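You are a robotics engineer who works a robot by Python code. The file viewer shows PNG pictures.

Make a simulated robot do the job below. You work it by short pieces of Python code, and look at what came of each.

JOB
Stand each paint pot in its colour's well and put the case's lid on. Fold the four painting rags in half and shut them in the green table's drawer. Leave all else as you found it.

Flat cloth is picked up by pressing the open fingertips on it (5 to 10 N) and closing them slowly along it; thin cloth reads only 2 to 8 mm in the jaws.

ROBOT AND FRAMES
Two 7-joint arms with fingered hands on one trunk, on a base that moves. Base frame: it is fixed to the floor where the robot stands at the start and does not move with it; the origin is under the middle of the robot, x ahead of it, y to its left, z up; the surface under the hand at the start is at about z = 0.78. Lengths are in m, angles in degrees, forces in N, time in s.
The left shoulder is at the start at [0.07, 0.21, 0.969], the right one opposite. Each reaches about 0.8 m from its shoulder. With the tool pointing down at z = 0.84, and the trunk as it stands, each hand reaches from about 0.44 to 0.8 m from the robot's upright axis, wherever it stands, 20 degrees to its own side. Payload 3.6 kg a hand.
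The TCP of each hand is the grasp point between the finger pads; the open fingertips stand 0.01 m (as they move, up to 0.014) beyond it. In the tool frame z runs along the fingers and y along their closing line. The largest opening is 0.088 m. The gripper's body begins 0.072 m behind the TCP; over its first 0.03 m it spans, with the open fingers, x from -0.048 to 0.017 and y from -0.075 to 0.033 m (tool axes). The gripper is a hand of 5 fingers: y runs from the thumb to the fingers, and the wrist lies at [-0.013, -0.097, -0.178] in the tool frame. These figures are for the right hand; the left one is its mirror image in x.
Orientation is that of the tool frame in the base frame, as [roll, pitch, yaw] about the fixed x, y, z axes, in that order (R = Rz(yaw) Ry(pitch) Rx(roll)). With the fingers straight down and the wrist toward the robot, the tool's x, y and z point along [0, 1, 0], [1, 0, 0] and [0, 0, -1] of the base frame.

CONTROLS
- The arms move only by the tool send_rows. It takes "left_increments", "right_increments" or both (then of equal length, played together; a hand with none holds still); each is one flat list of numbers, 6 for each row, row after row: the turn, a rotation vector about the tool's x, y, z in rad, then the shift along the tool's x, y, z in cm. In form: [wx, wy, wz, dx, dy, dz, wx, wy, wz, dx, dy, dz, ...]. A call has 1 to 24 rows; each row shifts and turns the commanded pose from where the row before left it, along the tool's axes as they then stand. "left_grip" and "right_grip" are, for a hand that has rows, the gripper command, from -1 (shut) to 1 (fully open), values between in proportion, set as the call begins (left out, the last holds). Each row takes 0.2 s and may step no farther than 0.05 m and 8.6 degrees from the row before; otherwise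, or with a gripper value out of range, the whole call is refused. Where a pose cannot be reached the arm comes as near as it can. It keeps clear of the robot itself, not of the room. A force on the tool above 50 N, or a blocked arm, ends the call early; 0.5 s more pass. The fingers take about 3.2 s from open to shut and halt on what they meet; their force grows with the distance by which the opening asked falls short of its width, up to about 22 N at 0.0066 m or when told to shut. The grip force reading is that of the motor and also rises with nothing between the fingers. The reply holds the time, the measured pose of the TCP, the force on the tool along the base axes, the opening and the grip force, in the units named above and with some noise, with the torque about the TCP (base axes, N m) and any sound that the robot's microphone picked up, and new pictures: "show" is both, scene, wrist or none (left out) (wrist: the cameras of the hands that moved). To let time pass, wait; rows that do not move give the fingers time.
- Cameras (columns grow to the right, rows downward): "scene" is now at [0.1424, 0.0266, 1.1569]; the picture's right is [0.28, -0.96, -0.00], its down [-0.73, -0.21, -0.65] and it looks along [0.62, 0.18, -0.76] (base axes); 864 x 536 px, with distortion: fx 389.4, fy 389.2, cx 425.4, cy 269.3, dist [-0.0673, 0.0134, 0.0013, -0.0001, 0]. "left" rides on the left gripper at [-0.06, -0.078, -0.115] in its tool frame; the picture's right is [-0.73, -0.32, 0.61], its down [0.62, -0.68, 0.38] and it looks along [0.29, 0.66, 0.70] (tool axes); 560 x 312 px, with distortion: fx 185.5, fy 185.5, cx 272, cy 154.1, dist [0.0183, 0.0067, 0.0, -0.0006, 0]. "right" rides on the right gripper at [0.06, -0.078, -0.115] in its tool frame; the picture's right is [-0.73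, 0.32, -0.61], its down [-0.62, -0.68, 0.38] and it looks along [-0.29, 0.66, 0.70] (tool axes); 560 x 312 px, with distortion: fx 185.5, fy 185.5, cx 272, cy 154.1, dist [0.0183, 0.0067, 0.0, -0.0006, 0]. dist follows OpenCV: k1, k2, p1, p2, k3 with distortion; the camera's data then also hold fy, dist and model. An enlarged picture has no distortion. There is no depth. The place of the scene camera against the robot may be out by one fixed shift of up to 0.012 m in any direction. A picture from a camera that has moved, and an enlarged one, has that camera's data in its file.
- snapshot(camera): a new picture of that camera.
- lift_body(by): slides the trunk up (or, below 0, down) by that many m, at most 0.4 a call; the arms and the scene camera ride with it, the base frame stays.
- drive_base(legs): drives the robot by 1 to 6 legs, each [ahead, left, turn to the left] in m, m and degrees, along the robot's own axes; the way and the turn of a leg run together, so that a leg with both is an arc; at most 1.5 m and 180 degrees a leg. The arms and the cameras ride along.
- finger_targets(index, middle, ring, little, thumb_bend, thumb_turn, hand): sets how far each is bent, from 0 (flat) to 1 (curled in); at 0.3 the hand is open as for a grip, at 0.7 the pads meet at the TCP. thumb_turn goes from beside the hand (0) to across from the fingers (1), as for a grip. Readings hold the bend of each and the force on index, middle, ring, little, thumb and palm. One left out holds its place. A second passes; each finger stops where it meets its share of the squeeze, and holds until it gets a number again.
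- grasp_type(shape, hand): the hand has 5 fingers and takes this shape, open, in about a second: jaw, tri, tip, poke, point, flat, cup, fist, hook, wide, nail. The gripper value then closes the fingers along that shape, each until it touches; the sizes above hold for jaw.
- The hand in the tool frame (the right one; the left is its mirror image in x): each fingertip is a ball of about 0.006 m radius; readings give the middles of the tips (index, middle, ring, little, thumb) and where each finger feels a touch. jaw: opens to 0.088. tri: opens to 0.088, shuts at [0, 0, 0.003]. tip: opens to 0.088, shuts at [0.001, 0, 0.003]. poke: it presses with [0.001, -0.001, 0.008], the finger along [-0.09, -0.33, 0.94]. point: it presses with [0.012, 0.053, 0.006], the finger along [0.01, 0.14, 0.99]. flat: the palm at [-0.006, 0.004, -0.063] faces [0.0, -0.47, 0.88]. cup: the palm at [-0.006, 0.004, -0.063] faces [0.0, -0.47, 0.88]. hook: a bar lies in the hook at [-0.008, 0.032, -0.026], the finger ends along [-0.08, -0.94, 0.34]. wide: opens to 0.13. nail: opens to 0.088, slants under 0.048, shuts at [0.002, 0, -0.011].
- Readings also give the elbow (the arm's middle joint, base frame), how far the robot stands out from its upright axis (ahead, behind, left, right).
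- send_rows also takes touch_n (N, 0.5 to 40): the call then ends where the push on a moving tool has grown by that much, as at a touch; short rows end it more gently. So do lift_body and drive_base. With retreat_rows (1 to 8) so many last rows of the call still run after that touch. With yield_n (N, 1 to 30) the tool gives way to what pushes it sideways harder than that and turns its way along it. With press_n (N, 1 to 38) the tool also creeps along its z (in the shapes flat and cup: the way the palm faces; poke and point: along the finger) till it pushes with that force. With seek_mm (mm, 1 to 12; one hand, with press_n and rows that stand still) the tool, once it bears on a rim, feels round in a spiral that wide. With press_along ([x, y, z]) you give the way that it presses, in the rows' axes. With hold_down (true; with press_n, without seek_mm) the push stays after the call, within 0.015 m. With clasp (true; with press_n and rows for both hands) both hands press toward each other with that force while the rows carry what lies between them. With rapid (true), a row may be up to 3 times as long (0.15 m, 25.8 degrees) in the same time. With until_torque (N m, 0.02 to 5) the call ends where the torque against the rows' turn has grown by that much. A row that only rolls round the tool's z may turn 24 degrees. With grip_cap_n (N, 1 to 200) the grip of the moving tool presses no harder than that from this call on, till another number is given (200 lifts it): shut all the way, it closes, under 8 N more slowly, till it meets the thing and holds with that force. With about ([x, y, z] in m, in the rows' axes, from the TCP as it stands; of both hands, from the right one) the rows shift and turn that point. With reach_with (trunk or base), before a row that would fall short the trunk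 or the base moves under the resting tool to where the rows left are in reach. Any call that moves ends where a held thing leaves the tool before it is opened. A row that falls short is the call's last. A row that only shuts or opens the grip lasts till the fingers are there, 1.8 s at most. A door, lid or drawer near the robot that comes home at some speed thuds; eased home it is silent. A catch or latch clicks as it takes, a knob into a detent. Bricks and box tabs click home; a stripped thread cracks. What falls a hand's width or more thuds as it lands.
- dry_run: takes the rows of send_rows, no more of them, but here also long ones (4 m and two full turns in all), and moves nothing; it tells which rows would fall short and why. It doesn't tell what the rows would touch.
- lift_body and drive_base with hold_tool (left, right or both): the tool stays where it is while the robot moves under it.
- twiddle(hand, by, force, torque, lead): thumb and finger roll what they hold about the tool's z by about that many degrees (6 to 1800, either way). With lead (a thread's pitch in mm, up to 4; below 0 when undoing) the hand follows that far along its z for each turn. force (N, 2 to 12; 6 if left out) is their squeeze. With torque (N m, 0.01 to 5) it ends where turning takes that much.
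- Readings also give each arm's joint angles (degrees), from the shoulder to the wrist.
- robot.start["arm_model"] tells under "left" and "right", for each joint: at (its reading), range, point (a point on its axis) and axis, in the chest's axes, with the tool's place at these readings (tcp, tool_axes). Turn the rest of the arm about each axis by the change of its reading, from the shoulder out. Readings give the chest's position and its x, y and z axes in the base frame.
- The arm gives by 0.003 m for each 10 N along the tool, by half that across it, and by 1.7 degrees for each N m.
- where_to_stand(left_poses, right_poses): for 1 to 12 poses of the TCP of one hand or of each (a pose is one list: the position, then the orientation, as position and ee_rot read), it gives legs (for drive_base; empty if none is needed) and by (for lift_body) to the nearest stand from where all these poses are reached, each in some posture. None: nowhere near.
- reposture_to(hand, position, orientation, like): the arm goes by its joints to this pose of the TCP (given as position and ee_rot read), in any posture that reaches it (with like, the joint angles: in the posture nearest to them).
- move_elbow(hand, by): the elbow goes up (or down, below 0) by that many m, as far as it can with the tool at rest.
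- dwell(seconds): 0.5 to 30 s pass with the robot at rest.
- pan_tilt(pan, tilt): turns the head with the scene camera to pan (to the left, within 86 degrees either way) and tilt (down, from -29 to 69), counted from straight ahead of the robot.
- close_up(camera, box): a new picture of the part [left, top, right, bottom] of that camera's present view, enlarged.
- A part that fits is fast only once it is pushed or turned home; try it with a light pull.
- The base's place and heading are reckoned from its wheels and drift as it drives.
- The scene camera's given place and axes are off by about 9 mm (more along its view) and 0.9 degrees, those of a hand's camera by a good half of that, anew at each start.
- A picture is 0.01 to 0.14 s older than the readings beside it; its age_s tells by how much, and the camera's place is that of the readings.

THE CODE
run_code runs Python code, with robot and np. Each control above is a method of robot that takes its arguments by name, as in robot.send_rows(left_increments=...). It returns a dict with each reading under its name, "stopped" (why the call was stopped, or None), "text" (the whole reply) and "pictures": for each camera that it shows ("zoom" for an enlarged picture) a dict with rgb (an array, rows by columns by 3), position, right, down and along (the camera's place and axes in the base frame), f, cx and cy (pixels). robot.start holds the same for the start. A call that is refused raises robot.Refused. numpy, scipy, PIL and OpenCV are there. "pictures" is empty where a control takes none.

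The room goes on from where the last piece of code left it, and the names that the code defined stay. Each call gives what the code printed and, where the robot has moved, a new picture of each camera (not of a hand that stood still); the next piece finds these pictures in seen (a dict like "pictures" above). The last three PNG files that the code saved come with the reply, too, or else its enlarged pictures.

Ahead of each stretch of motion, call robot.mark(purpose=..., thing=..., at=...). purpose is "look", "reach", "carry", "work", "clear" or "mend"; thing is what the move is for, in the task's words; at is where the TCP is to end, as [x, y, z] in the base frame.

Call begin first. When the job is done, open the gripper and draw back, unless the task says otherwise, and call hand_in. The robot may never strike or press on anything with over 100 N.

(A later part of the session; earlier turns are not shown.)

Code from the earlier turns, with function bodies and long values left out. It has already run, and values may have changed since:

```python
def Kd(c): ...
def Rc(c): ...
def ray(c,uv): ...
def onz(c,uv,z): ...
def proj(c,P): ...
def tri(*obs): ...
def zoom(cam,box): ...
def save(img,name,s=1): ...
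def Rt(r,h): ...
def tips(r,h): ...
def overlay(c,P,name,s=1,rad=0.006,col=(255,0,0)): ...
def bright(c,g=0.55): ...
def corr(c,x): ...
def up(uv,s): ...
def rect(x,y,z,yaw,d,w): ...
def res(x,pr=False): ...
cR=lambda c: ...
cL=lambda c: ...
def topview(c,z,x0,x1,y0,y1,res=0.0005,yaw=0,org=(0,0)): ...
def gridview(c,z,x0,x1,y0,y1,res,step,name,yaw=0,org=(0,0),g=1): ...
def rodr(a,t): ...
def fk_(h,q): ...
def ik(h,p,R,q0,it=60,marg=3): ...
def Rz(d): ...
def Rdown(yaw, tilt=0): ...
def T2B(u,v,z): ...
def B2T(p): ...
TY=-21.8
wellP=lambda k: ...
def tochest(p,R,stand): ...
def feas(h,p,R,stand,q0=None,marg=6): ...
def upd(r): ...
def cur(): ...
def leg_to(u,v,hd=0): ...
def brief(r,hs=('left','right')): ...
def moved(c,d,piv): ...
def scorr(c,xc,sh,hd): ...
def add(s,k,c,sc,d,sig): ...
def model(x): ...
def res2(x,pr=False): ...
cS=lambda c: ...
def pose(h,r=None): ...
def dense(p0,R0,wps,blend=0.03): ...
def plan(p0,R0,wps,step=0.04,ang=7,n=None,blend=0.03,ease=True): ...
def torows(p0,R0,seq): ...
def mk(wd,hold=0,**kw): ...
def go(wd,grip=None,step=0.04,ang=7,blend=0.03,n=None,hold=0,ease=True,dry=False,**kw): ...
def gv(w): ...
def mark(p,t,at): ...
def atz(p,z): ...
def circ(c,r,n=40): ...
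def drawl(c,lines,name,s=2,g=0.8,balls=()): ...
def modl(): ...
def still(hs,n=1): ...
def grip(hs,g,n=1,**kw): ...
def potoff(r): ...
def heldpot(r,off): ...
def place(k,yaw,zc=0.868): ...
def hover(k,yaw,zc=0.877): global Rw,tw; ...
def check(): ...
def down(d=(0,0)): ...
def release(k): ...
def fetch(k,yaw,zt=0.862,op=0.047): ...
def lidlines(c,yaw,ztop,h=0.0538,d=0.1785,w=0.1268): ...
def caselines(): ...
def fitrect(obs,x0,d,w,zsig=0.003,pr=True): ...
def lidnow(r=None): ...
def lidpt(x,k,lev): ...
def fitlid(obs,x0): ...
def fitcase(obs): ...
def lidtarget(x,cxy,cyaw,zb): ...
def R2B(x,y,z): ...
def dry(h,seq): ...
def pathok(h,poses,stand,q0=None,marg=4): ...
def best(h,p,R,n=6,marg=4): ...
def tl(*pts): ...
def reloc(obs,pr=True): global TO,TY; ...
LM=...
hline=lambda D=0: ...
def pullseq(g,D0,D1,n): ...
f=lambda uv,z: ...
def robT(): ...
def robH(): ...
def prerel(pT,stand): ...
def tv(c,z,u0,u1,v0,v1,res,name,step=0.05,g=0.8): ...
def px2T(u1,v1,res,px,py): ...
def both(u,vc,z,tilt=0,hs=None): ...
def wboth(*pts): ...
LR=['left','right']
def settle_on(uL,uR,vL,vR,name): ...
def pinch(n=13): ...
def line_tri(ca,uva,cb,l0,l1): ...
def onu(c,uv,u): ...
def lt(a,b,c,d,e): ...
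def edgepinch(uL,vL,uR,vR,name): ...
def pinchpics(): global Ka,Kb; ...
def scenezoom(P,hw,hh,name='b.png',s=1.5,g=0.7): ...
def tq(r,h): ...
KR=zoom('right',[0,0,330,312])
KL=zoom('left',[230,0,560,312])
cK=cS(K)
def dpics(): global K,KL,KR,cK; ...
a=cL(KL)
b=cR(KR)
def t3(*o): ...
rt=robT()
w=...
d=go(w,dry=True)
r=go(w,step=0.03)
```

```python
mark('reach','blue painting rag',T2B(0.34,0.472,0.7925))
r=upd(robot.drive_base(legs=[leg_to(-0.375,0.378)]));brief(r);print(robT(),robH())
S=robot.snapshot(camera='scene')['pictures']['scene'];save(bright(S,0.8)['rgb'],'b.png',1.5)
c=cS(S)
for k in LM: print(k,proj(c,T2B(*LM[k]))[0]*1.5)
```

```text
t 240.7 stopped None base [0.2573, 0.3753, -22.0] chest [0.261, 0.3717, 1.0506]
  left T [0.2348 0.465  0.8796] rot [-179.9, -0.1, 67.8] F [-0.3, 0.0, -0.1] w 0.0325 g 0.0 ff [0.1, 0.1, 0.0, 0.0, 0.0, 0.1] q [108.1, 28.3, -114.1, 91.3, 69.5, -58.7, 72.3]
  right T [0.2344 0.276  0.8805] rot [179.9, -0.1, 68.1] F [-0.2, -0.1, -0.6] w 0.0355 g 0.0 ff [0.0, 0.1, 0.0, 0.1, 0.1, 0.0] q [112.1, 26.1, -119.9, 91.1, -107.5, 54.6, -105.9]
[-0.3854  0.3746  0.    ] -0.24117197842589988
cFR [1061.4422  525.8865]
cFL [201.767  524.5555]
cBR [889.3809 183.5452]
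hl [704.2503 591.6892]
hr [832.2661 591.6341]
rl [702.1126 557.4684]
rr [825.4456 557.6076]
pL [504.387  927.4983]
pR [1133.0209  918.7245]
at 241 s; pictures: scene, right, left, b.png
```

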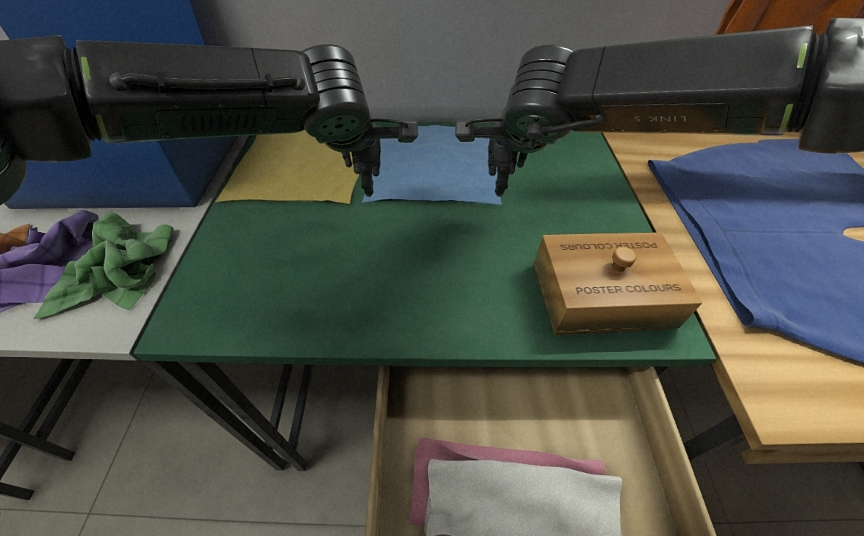

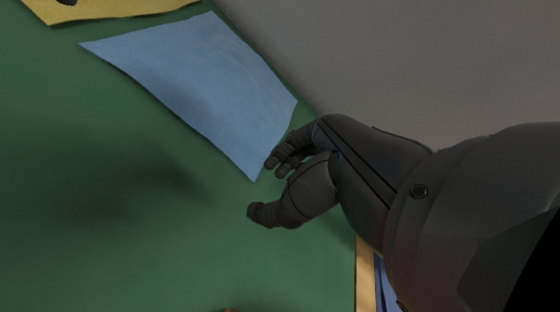

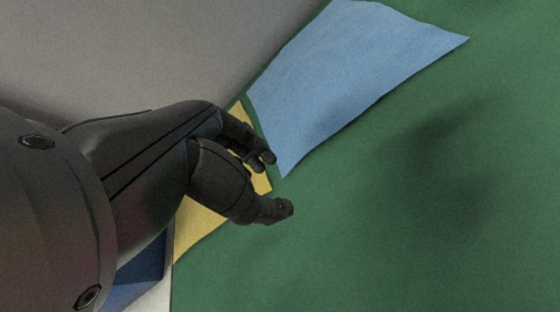

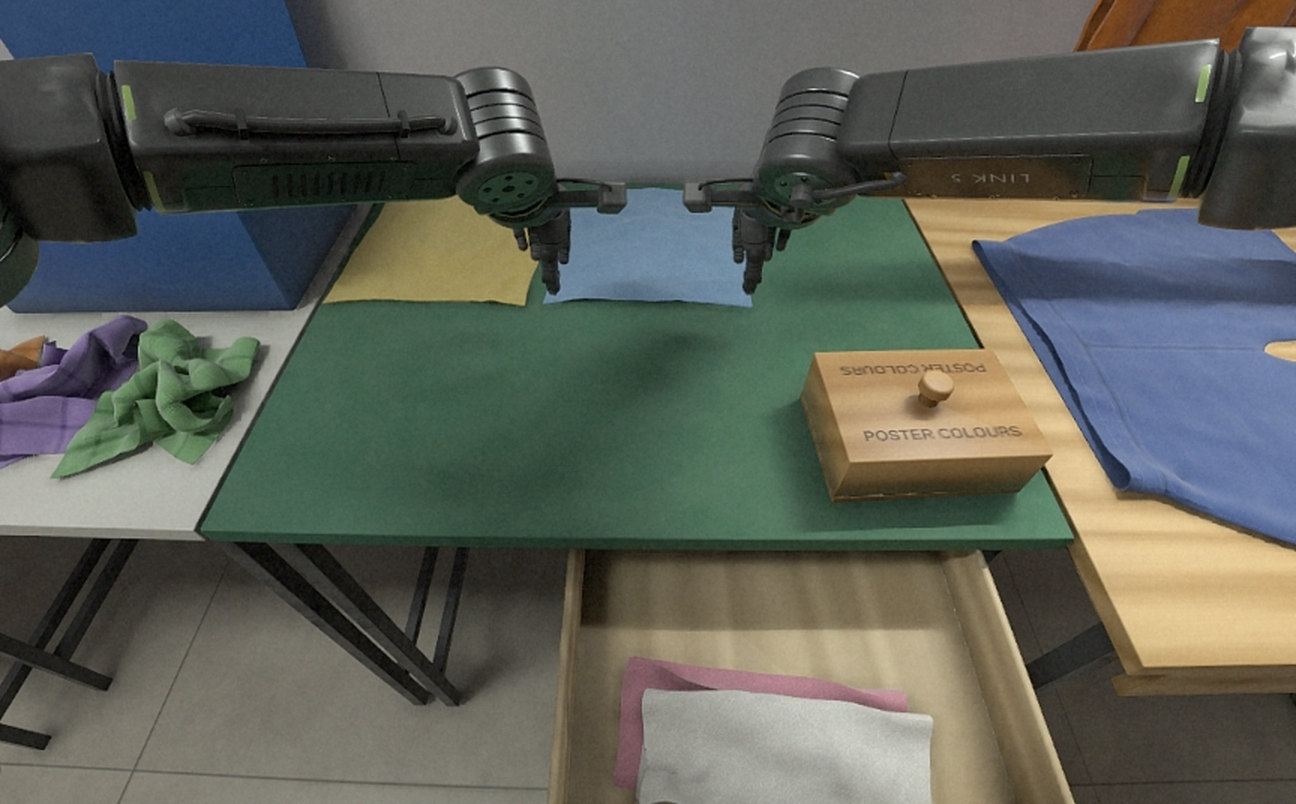

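```python
reloc([(c,LM['cFR'],up((1073,539),1.5),1),(c,LM['cFL'],up((200,531),1.5),1)])
U=Rz(TY)@np.array([1.,0,0]);V=Rz(TY)@np.array([0,1.,0]);print(robT(),robH())
mark('look','white painting rag',np.array(cur()['left_position']))
r=upd(robot.pan_tilt(pan=0,tilt=61))
K=zoom('scene',[350,320,700,536]);cK=cS(K);save(bright(K,0.7)['rgb'],'a.png',1.8)
tv(cK,0.69,-0.28,0.0,0.05,0.47,0.0004,'b.png')
```

```text
reloc [-0.0136  0.0022 -0.4745] TY -22.233290707910864 [-1.   0.4  1.   0.6 -0.5]
[-0.3751  0.3745  0.    ] 0.23329070791086437
at 242 s; pictures: scene, a.png, b.png
```

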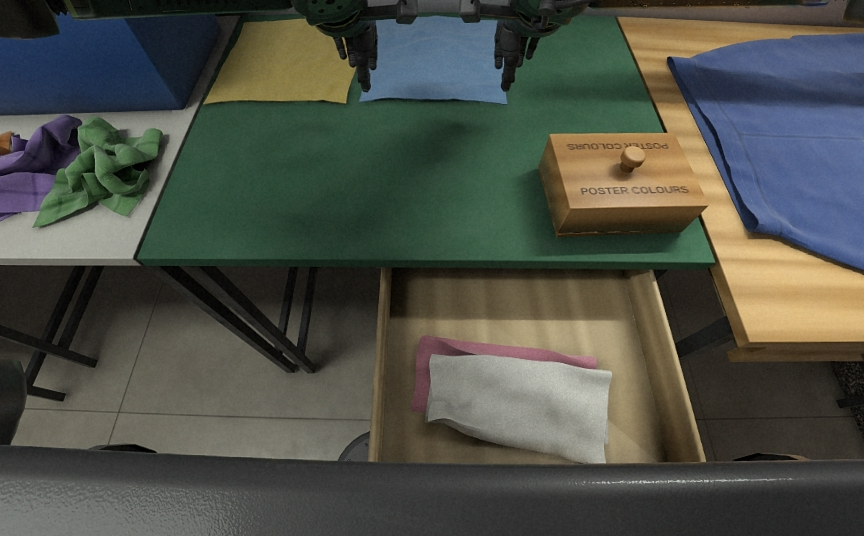

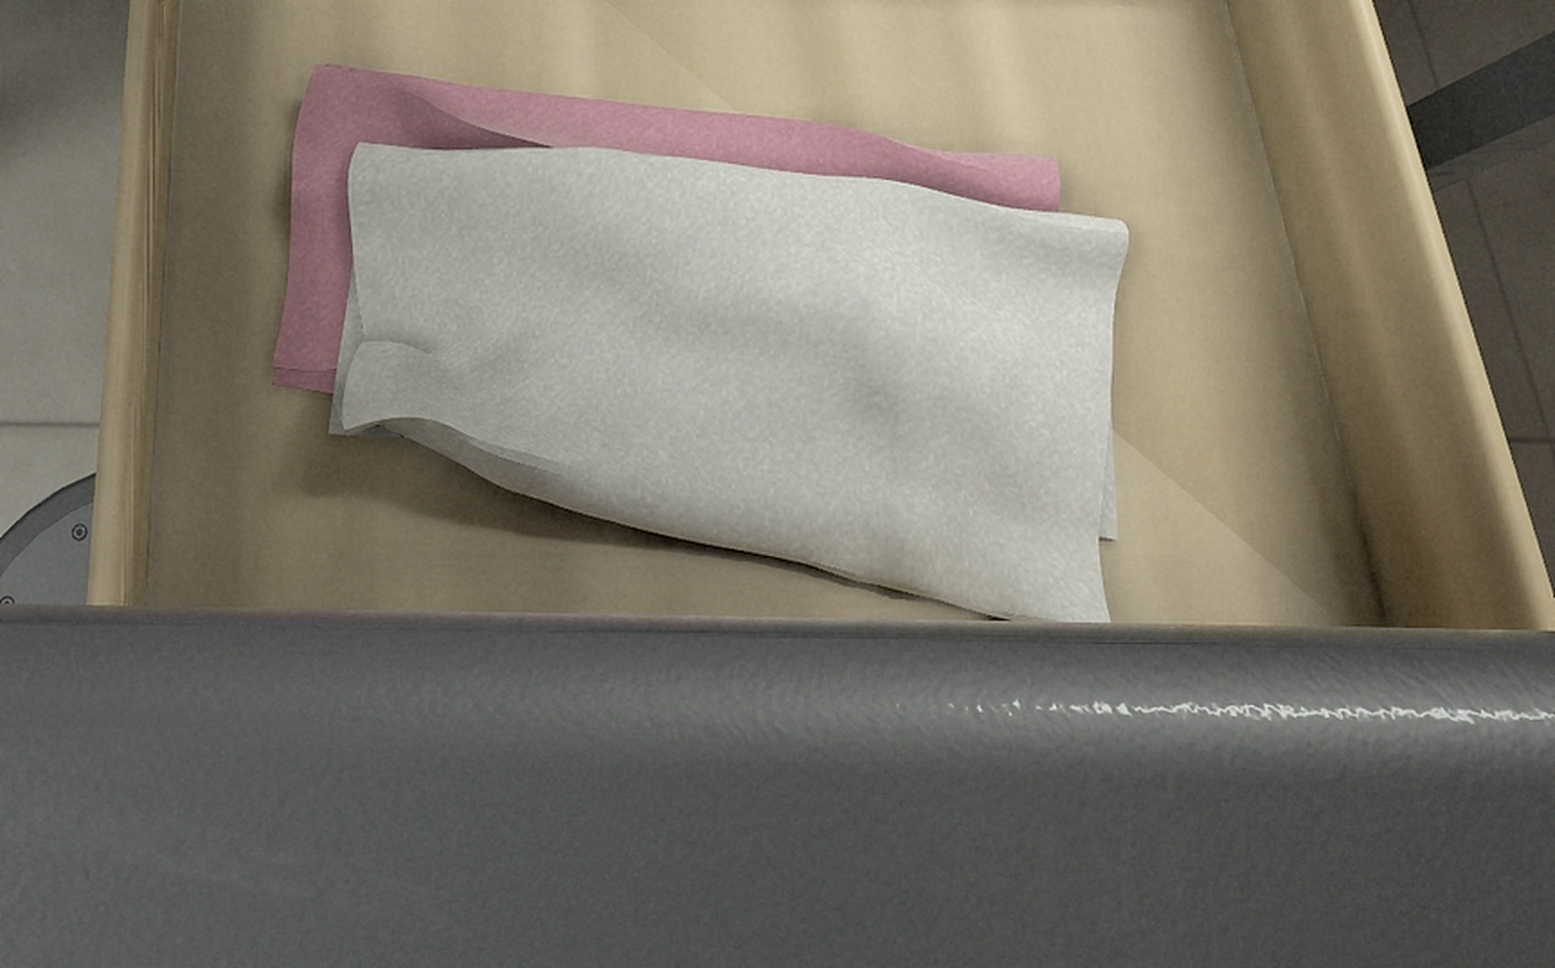

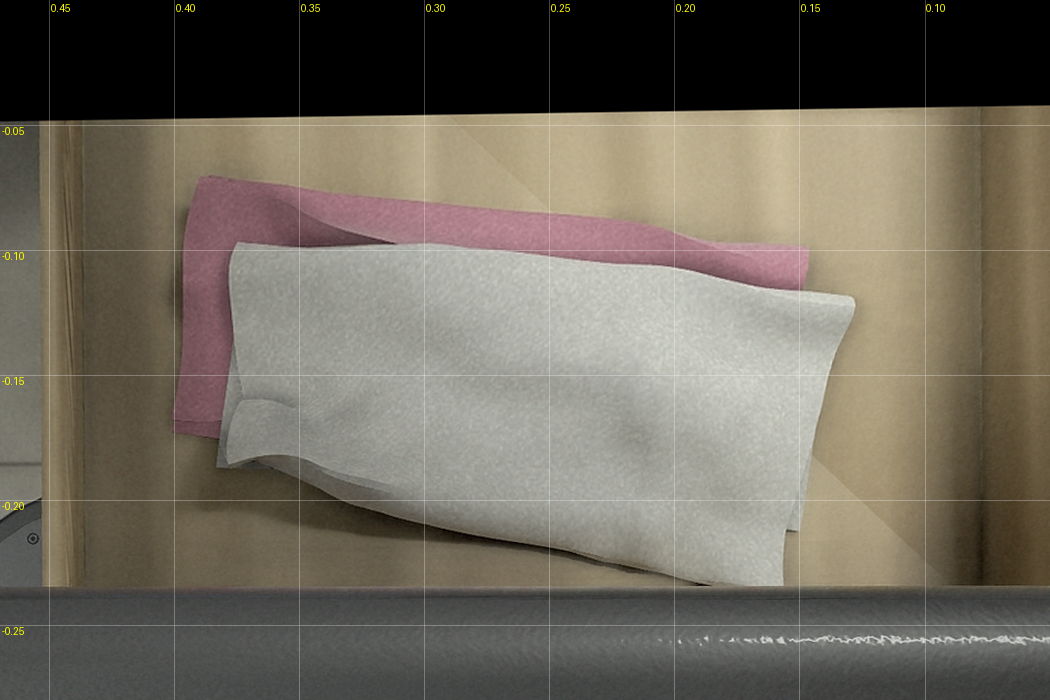

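```python
Rr=robot.snapshot(camera='right')['pictures']['right'];Ll=robot.snapshot(camera='left')['pictures']['left']
def tvs(c,z,box,res,name): tv(c,z,*box,res,name)
tvs(cR(Rr),0.781,(0.25,0.6,0.2,0.56),0.0005,'a.png');tvs(cL(Ll),0.781,(0.25,0.6,0.2,0.56),0.0005,'b.png')
```

```text
at 242 s; pictures: a.png, b.png
```

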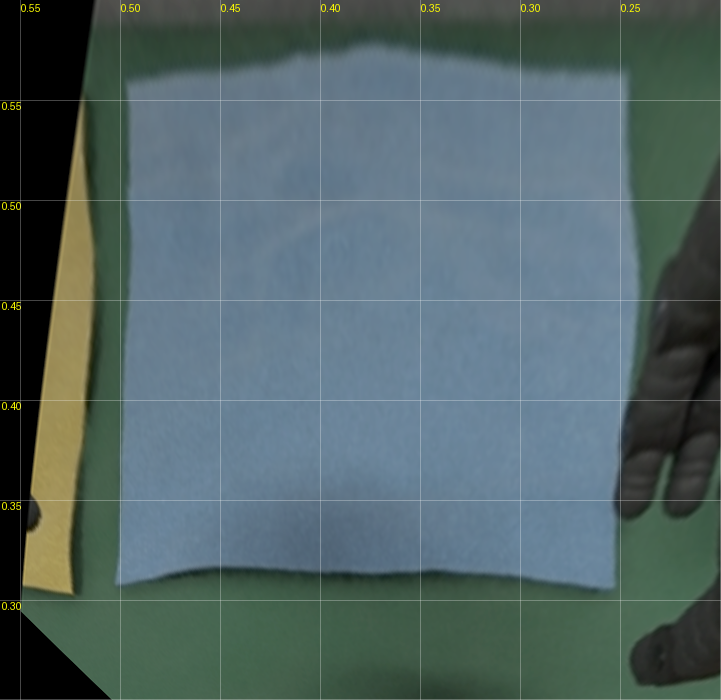

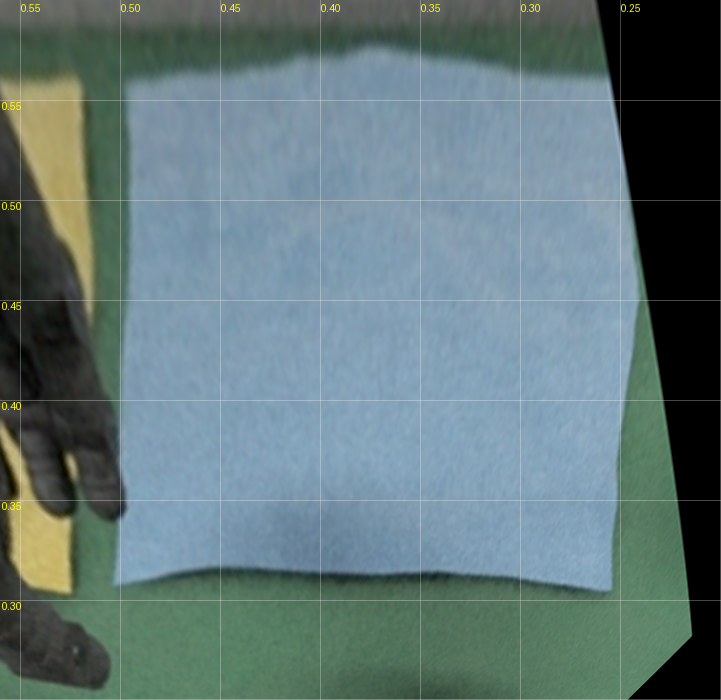

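```python
for su in (-0.60,-0.63,-0.66):
  for sv in (0.375,0.33):
    st=(su,sv,0,1.05)
    try:
        L=[(T2B(su+0.62,sv+0.095,0.88),Rdown(TY)),(T2B(-0.10,0.38,0.82),Rdown(TY)),(T2B(-0.138,0.345,0.74),Rdown(TY)),(T2B(-0.138,0.345,0.70),Rdown(TY))]
        Rr_=[(T2B(su+0.62,sv-0.095,0.88),Rdown(TY)),(T2B(-0.10,0.2,0.82),Rdown(TY)),(T2B(-0.15,0.172,0.74),Rdown(TY)),(T2B(-0.15,0.172,0.70),Rdown(TY))]
        print(st,pathok('left',L,st),pathok('right',Rr_,st))
    except Exception as e: print(e)
```

```text
(-0.6, 0.375, 0, 1.05) [0.0, 0.0, 0.0, 0.0] [0.0, 0.0, 0.0, 0.0]
(-0.6, 0.33, 0, 1.05) [0.0, 0.0, 0.0, 0.0] [0.0, 0.0, 0.0, 0.0]
(-0.63, 0.375, 0, 1.05) [0.0, 0.0, 0.0, 0.0] [0.0, 0.0, 0.0, 0.0]
(-0.63, 0.33, 0, 1.05) [0.0, 0.0, 0.0, 0.0] [0.0, 0.0, 0.0, 0.0]
(-0.66, 0.375, 0, 1.05) [0.0, 0.0, 0.0, 0.0] [0.0, 0.0, 0.0, 0.0]
(-0.66, 0.33, 0, 1.05) [0.0, 0.0, 0.0, 0.0] [0.0, 0.0, 0.0, 0.0]
at 242 s; pictures: none, as the robot has not moved
```

```python
mark('mend','white painting rag',T2B(-0.138,0.345,0.72))
r=upd(robot.drive_base(legs=[[-0.24,0,0]]));print(robT(),robH())
S=robot.snapshot(camera='scene')['pictures']['scene'];save(bright(S,0.8)['rgb'],'b.png',1.5)
c=cS(S)
for k in ['cFR','cFL','pL','pR']: print(k,proj(c,T2B(*LM[k]))[0]*1.5)
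```

```text
[-0.6059  0.3718  0.    ] 0.3332907079108658
cFR [997.6141 207.5948]
cFL [286.5583 203.3223]
pL [548.4035 443.8041]
pR [1006.2227  448.8334]
at 244 s; pictures: scene, right, left, b.png
```

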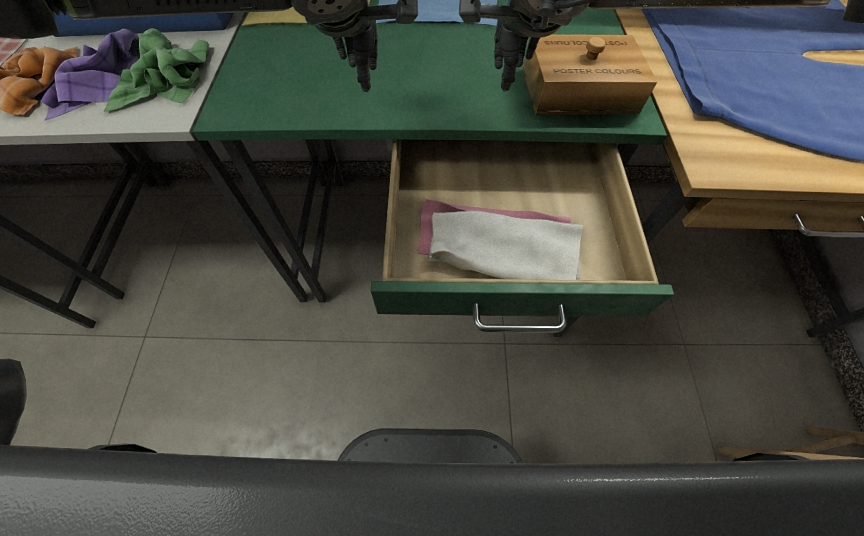

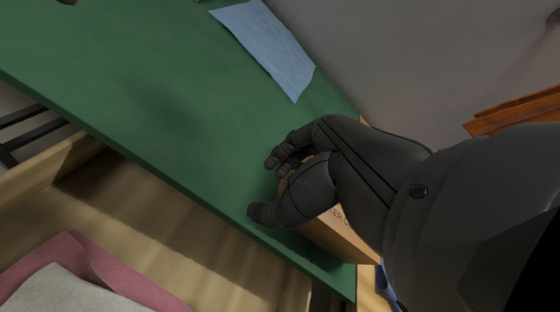

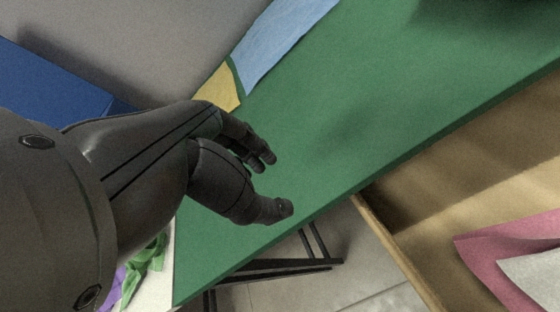

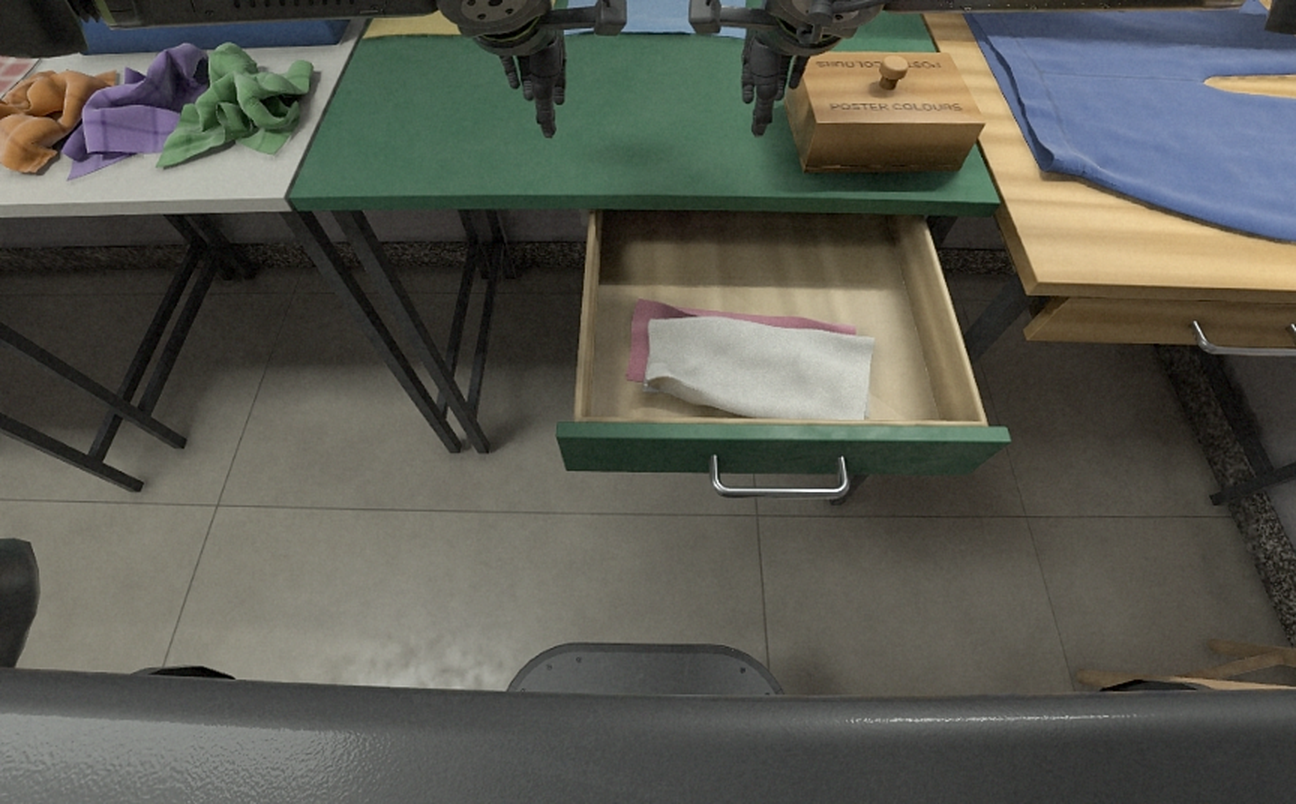

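```python
def refix(c,s,**o):
    global U,V
    reloc([(c,LM[k],up(uv,s),1) for k,uv in o.items()]);U=Rz(TY)@np.array([1.,0,0]);V=Rz(TY)@np.array([0,1.,0]);print(robT(),robH())
refix(c,1.5,pL=(555,437),pR=(1011,442),cFR=(999,203),cFL=(290,198))
K=zoom('scene',[380,170,660,330]);cK=cS(K);tv(cK,0.69,-0.28,0.0,0.05,0.47,0.0004,'d.png')
R0=Rdown(TY)
w={'left':[(T2B(-0.11,0.38,0.86),R0,0.06),(T2B(-0.136,0.345,0.77),R0,0.02),(T2B(-0.136,0.345,0.725),R0)],
   'right':[(T2B(-0.12,0.195,0.86),R0,0.06),(T2B(-0.15,0.17,0.77),R0,0.02),(T2B(-0.15,0.17,0.725),R0)]}
d=go(w,dry=True);print(d[:100]);assert d.startswith('every')
r=go(w,grip=gv(0.016),step=0.035);brief(r)
KR=zoom('right',[0,0,400,312]);KL=zoom('left',[160,0,560,312]);save(bright(KL,0.6)['rgb'],'b.png',2);save(bright(KR,0.6)['rgb'],'c.png',2)
```

```text
reloc [ 0.0056 -0.0067  0.1394] TY -22.093867304164704 [-0.2  0.3 -1.1 -0.4  0.3 -0.   1.4  1.2  0.1]
[-0.6127  0.3774  0.    ] 0.193867304164705
every row is in reach
left fingertips at the last pose, as now bent (base frame): [[0.492, 0.238, 0.
t 247.4 stopped None base [0.0425, 0.4601, -21.9] chest [0.0458, 0.4576, 1.0517]
  left T [-0.1353  0.3454  0.7246] rot [-179.9, -0.2, 67.9] F [0.1, -0.3, 0.5] w 0.0145 g 0.1 ff [0.0, 0.0, 0.0, 0.0, 0.0, 0.0] q [94.0, 8.2, -122.1, 104.8, 45.7, -69.2, 114.9]
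  right T [-0.1498  0.1688  0.724 ] rot [180.0, -0.2, 68.2] F [0.4, 0.6, 0.4] w 0.0155 g 0.0 ff [0.1, 0.0, 0.0, 0.0, 0.0, 0.0] q [91.8, 57.6, -123.7, 125.0, -151.4, 58.0, -87.1]
at 247 s; pictures: scene, right, left, d.png, b.png, c.png
```

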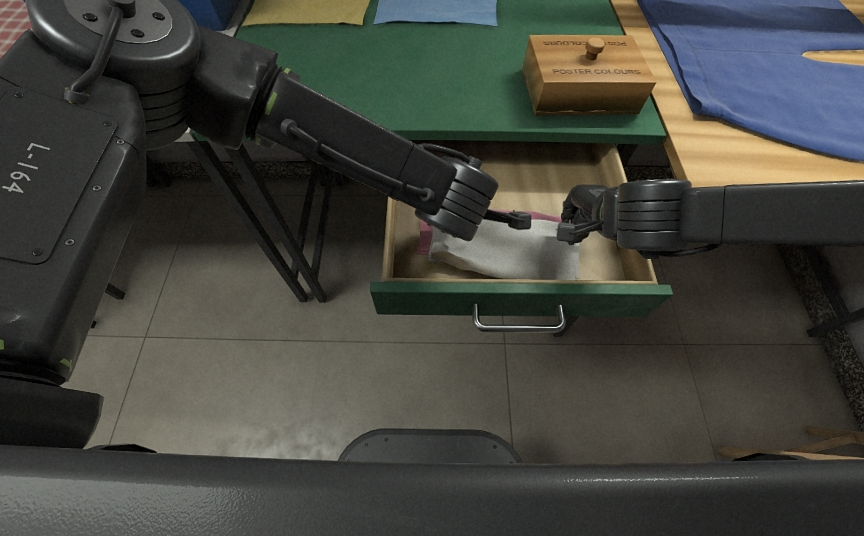

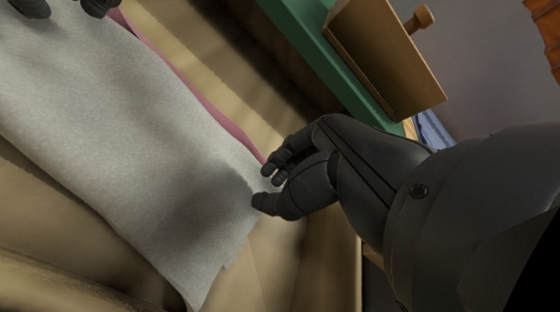

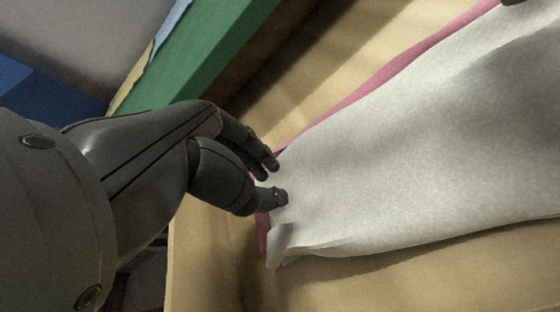

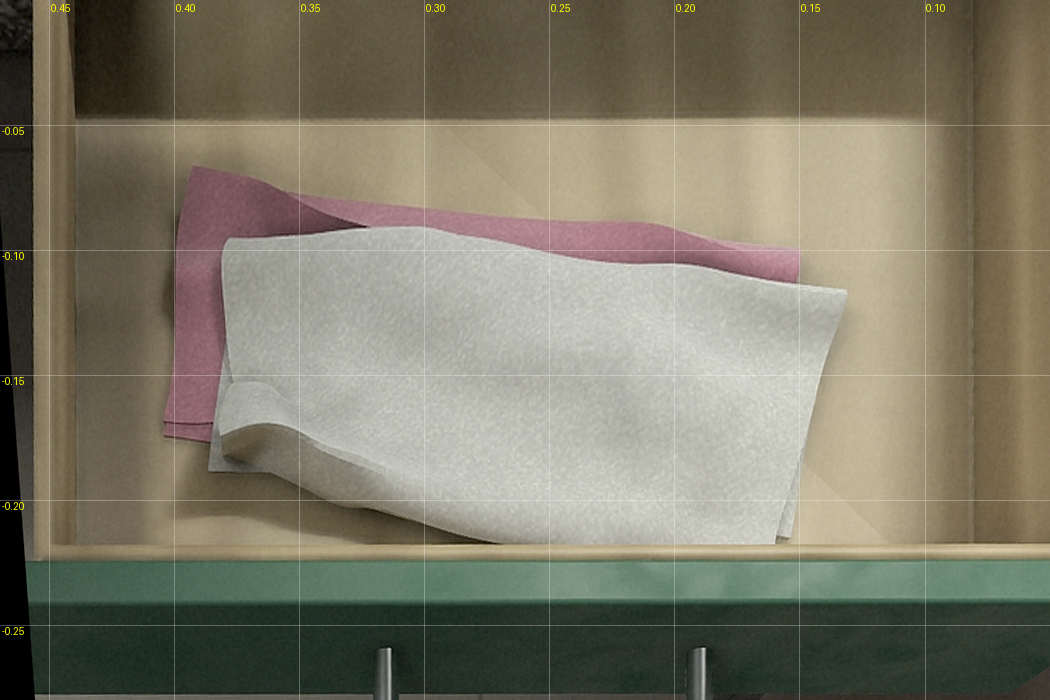

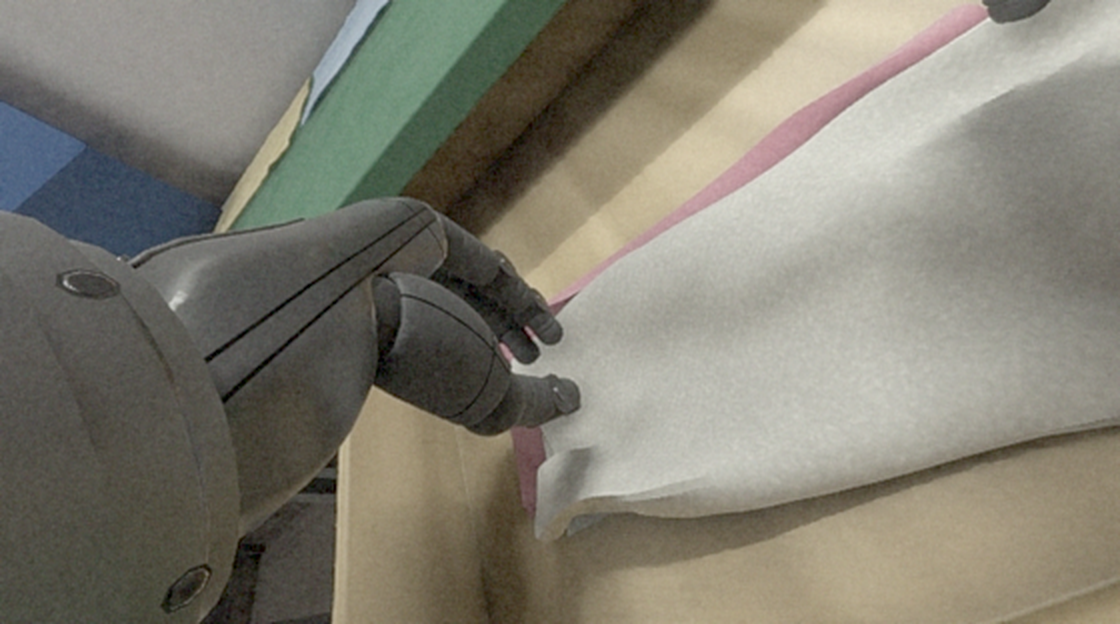

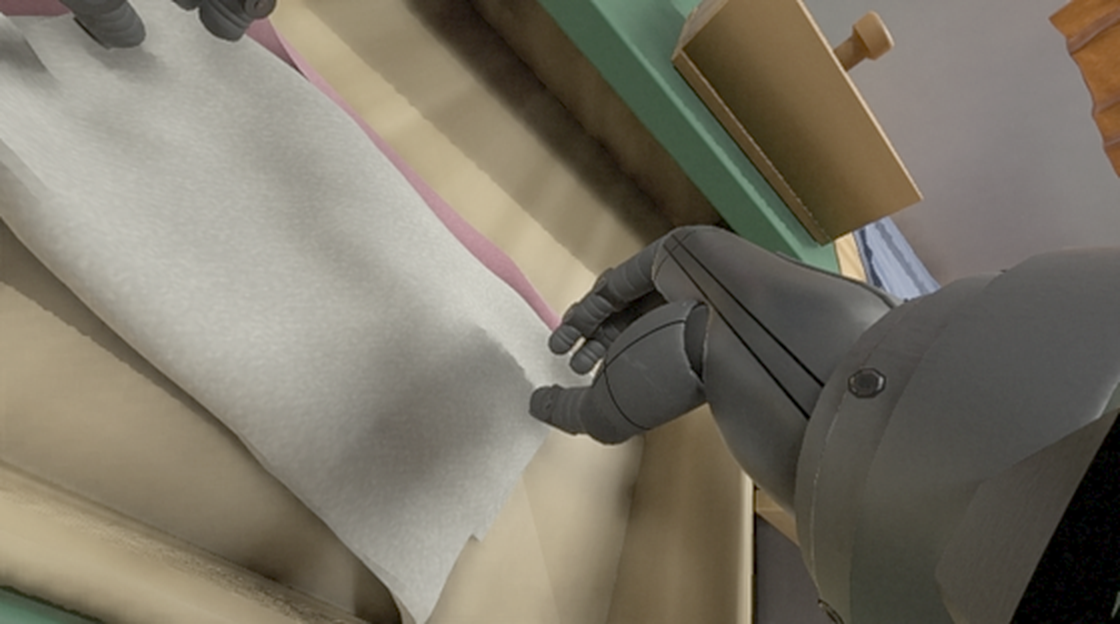

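```python
def hp():
    global KR,KL
    KR=zoom('right',[0,0,400,312]);KL=zoom('left',[160,0,560,312]);save(bright(KL,0.6)['rgb'],'b.png',2);save(bright(KR,0.6)['rgb'],'c.png',2)
print([B2T(onz(cR(KR),up(uv,2),0.684)) for uv in [(480,541),(418,622)]])
w={'left':[(T2B(-0.136,0.345,0.703),R0)],'right':[(T2B(-0.15,0.17,0.701),R0)]}
r=go(w,step=0.012);brief(r)
r=upd(robot.send_rows(**still(LR,5),press_n=2));brief(r);print(r['left_mean force'],r['right_mean force'])
hp()
```

```text
[array([-0.2093,  0.1518,  0.684 ]), array([-0.2387,  0.1608,  0.684 ])]
t 249.4 stopped None base [0.0425, 0.4601, -21.9] chest [0.0459, 0.4576, 1.0517]
  left T [-0.1358  0.3453  0.7027] rot [-179.9, -0.2, 67.9] F [-0.2, -0.2, 0.7] w 0.0145 g 0.0 ff [0.1, 0.1, 0.0, 0.1, 0.0, 0.1] q [91.0, 7.5, -123.2, 102.6, 43.0, -68.6, 115.6]
  right T [-0.1491  0.1716  0.7018] rot [-179.9, 0.2, 67.8] F [-0.2, -0.1, 0.5] w 0.0155 g 0.1 ff [0.1, 0.0, 0.1, 0.0, 0.0, 0.2] q [88.2, 55.4, -123.7, 122.4, -154.7, 57.9, -84.5]
t 250.8 stopped None base [0.0425, 0.4601, -21.9] chest [0.0458, 0.4576, 1.0518]
  left T [-0.1362  0.3451  0.7017] rot [-179.9, -0.2, 67.9] F [0.3, -0.2, 0.7] w 0.0145 g 0.2 ff [0.0, 0.0, 0.0, 0.0, 0.0, 0.0] q [90.8, 7.4, -123.2, 102.5, 42.9, -68.6, 115.7]
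  right T [-0.1498  0.1717  0.6987] rot [-179.9, 0.2, 67.8] F [0.1, -0.1, 1.0] w 0.0153 g 0.1 ff [0.0, 0.0, 0.0, 0.1, 0.0, 0.0] q [87.6, 55.2, -123.7, 122.2, -155.2, 57.9, -84.2]
[0.07, -0.31, 0.79] [-0.03, -0.2, 0.41]
at 251 s; pictures: scene, right, left, b.png, c.png
```

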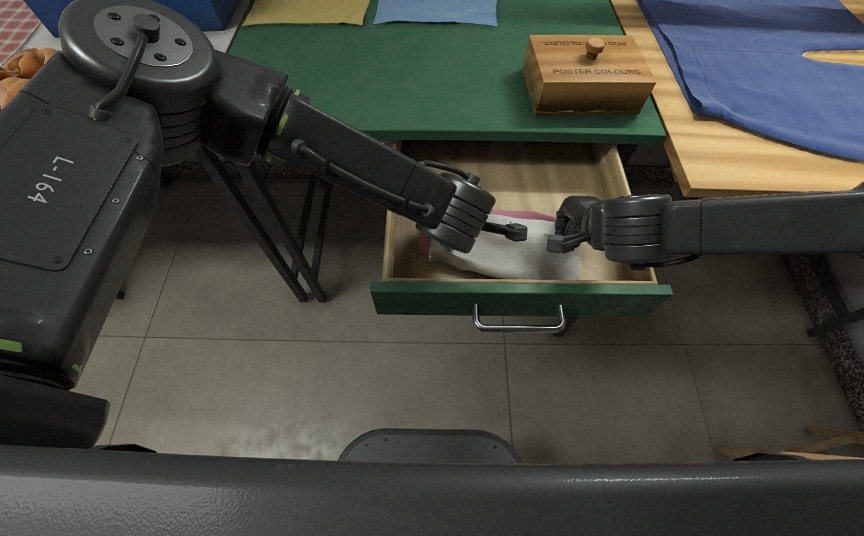

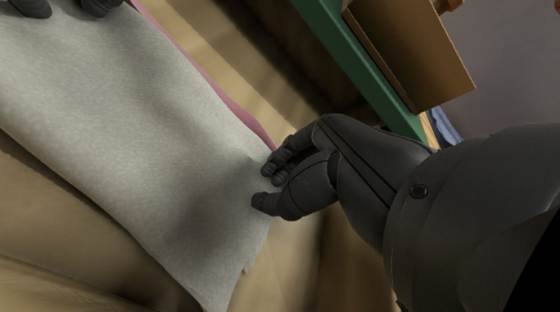

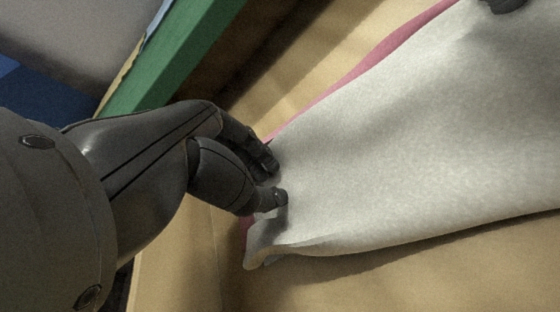

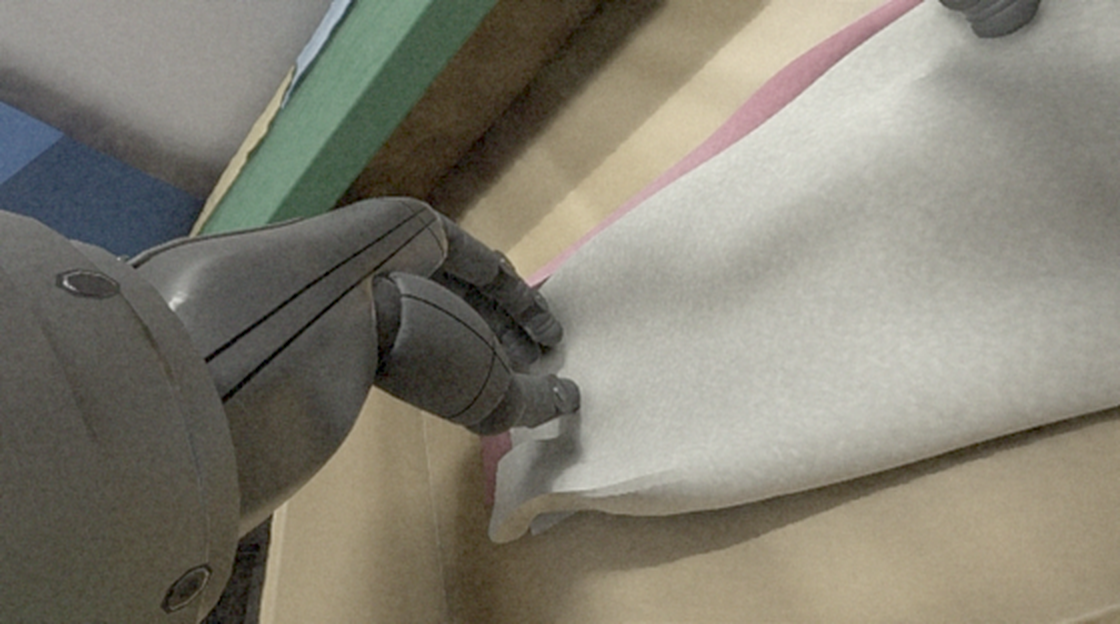

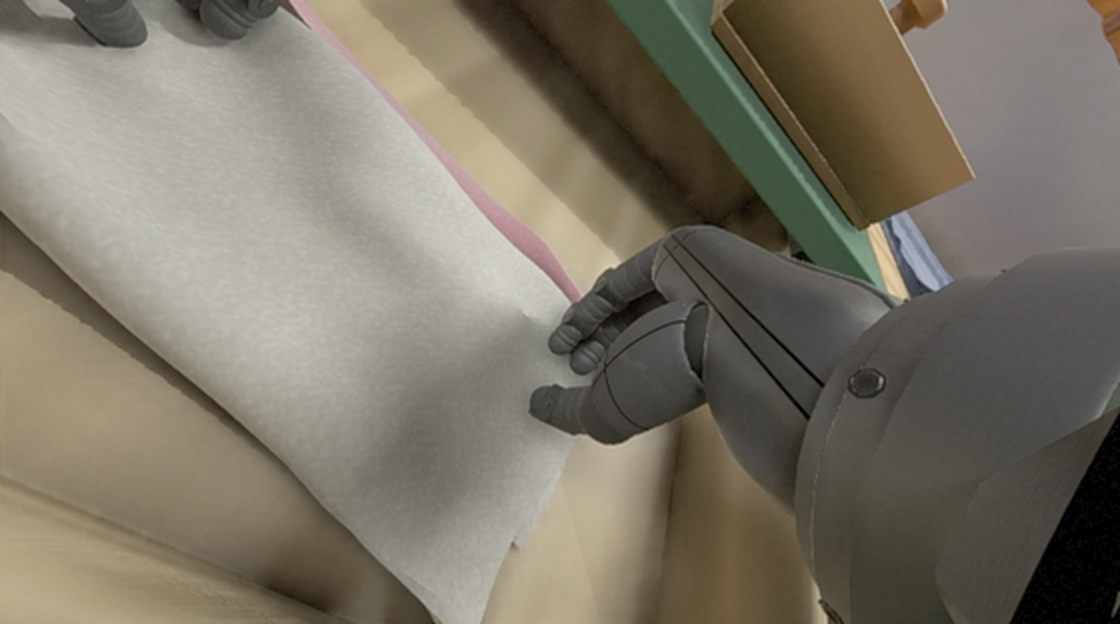

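```python
print([B2T(onz(cR(KR),up(uv,2),0.684)) for uv in [(520,548)]],B2T(onz(cL(KL),up((531,532),2),0.682)))
w={'left':[(T2B(-0.122,0.345,0.701),R0)],'right':[(T2B(-0.134,0.1717,0.6975),R0)]}
r=go(w,step=0.005);brief(r)
hp()
```

```text
[array([-0.2092,  0.1511,  0.684 ])] [-0.1801  0.3882  0.682 ]
t 252.1 stopped None base [0.0425, 0.4601, -21.9] chest [0.0459, 0.4576, 1.0518]
  left T [-0.1224  0.3455  0.7007] rot [-179.9, 0.3, 67.9] F [-0.1, 0.0, 0.4] w 0.0145 g 0.0 ff [0.0, 0.0, 0.0, 0.0, 0.1, 0.1] q [90.4, 7.8, -122.9, 99.9, 43.2, -66.5, 113.7]
  right T [-0.1341  0.1708  0.6976] rot [-179.9, 0.2, 67.8] F [0.0, 0.1, 0.5] w 0.0164 g 0.0 ff [0.1, 0.0, 0.1, 0.0, 0.0, 0.0] q [87.8, 53.9, -123.1, 118.9, -153.4, 55.9, -85.6]
at 252 s; pictures: scene, right, left, b.png, c.png
```

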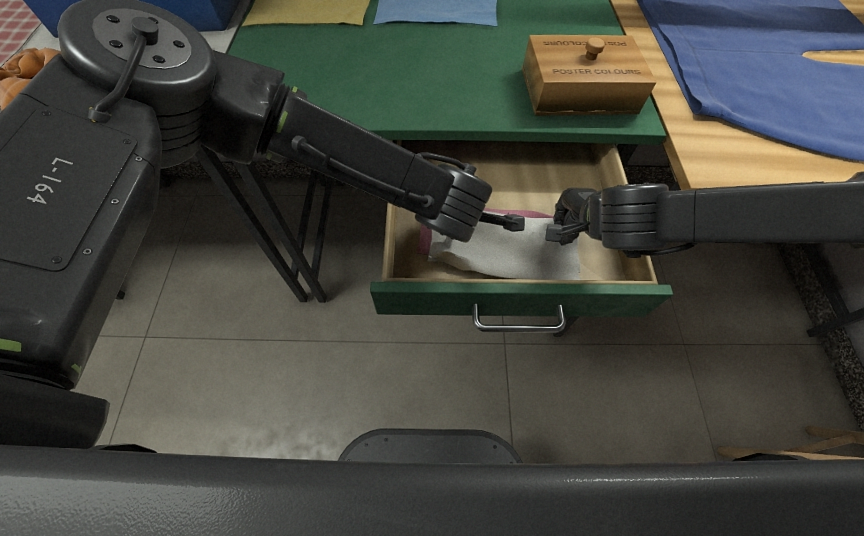

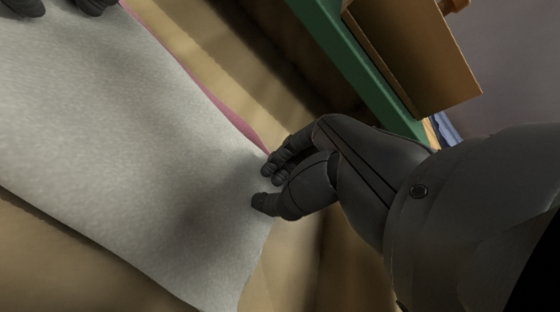

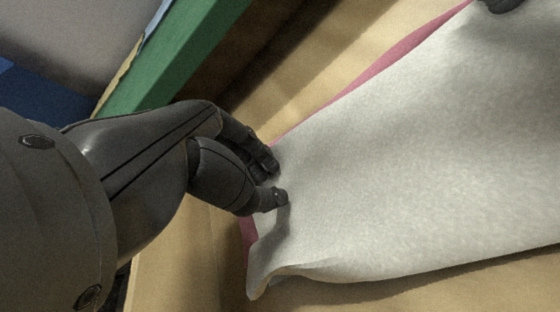

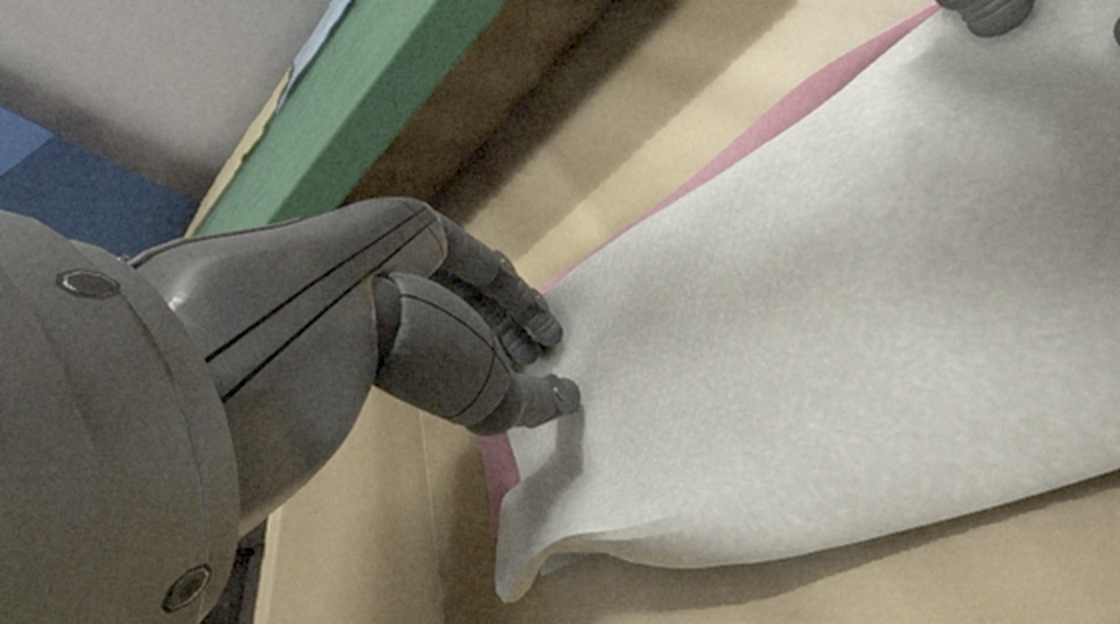

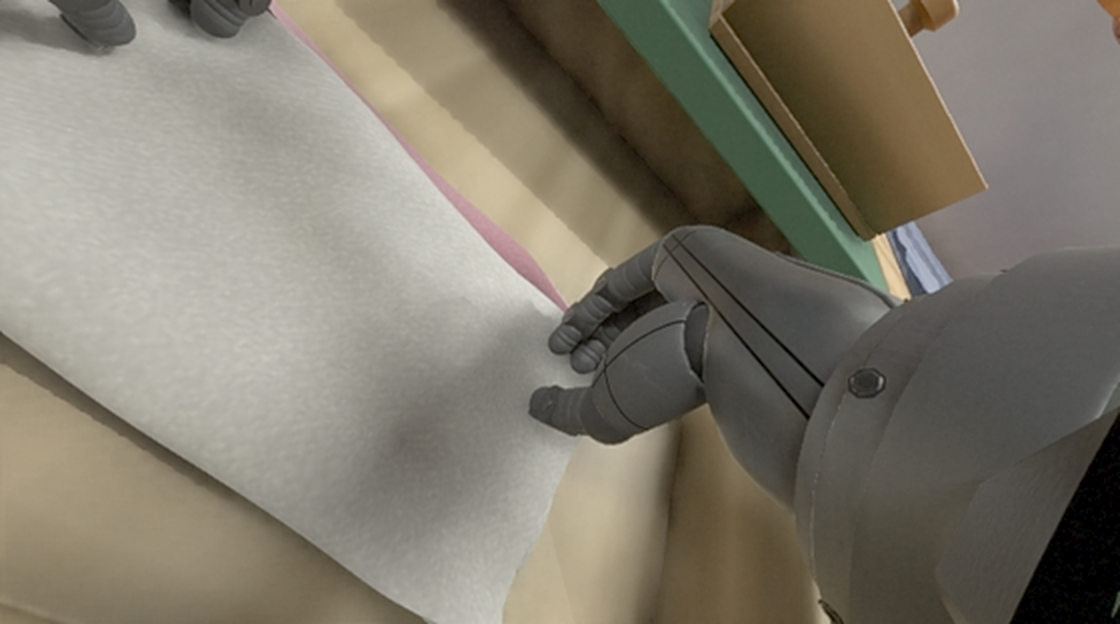

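```python
def tv2(box=(-0.27,-0.04,0.1,0.44),z=0.687):
    Rr=robot.snapshot(camera='right')['pictures']['right'];Ll=robot.snapshot(camera='left')['pictures']['left']
    tv(cL(Ll),z,*box,0.0004,'b.png');tv(cR(Rr),z,*box,0.0004,'c.png')
tv2()
K=zoom('scene',[400,180,620,310]);cK=cS(K);tv(cK,0.687,-0.27,-0.04,0.1,0.44,0.0004,'a.png')
```

```text
at 252 s; pictures: b.png, c.png, a.png
```

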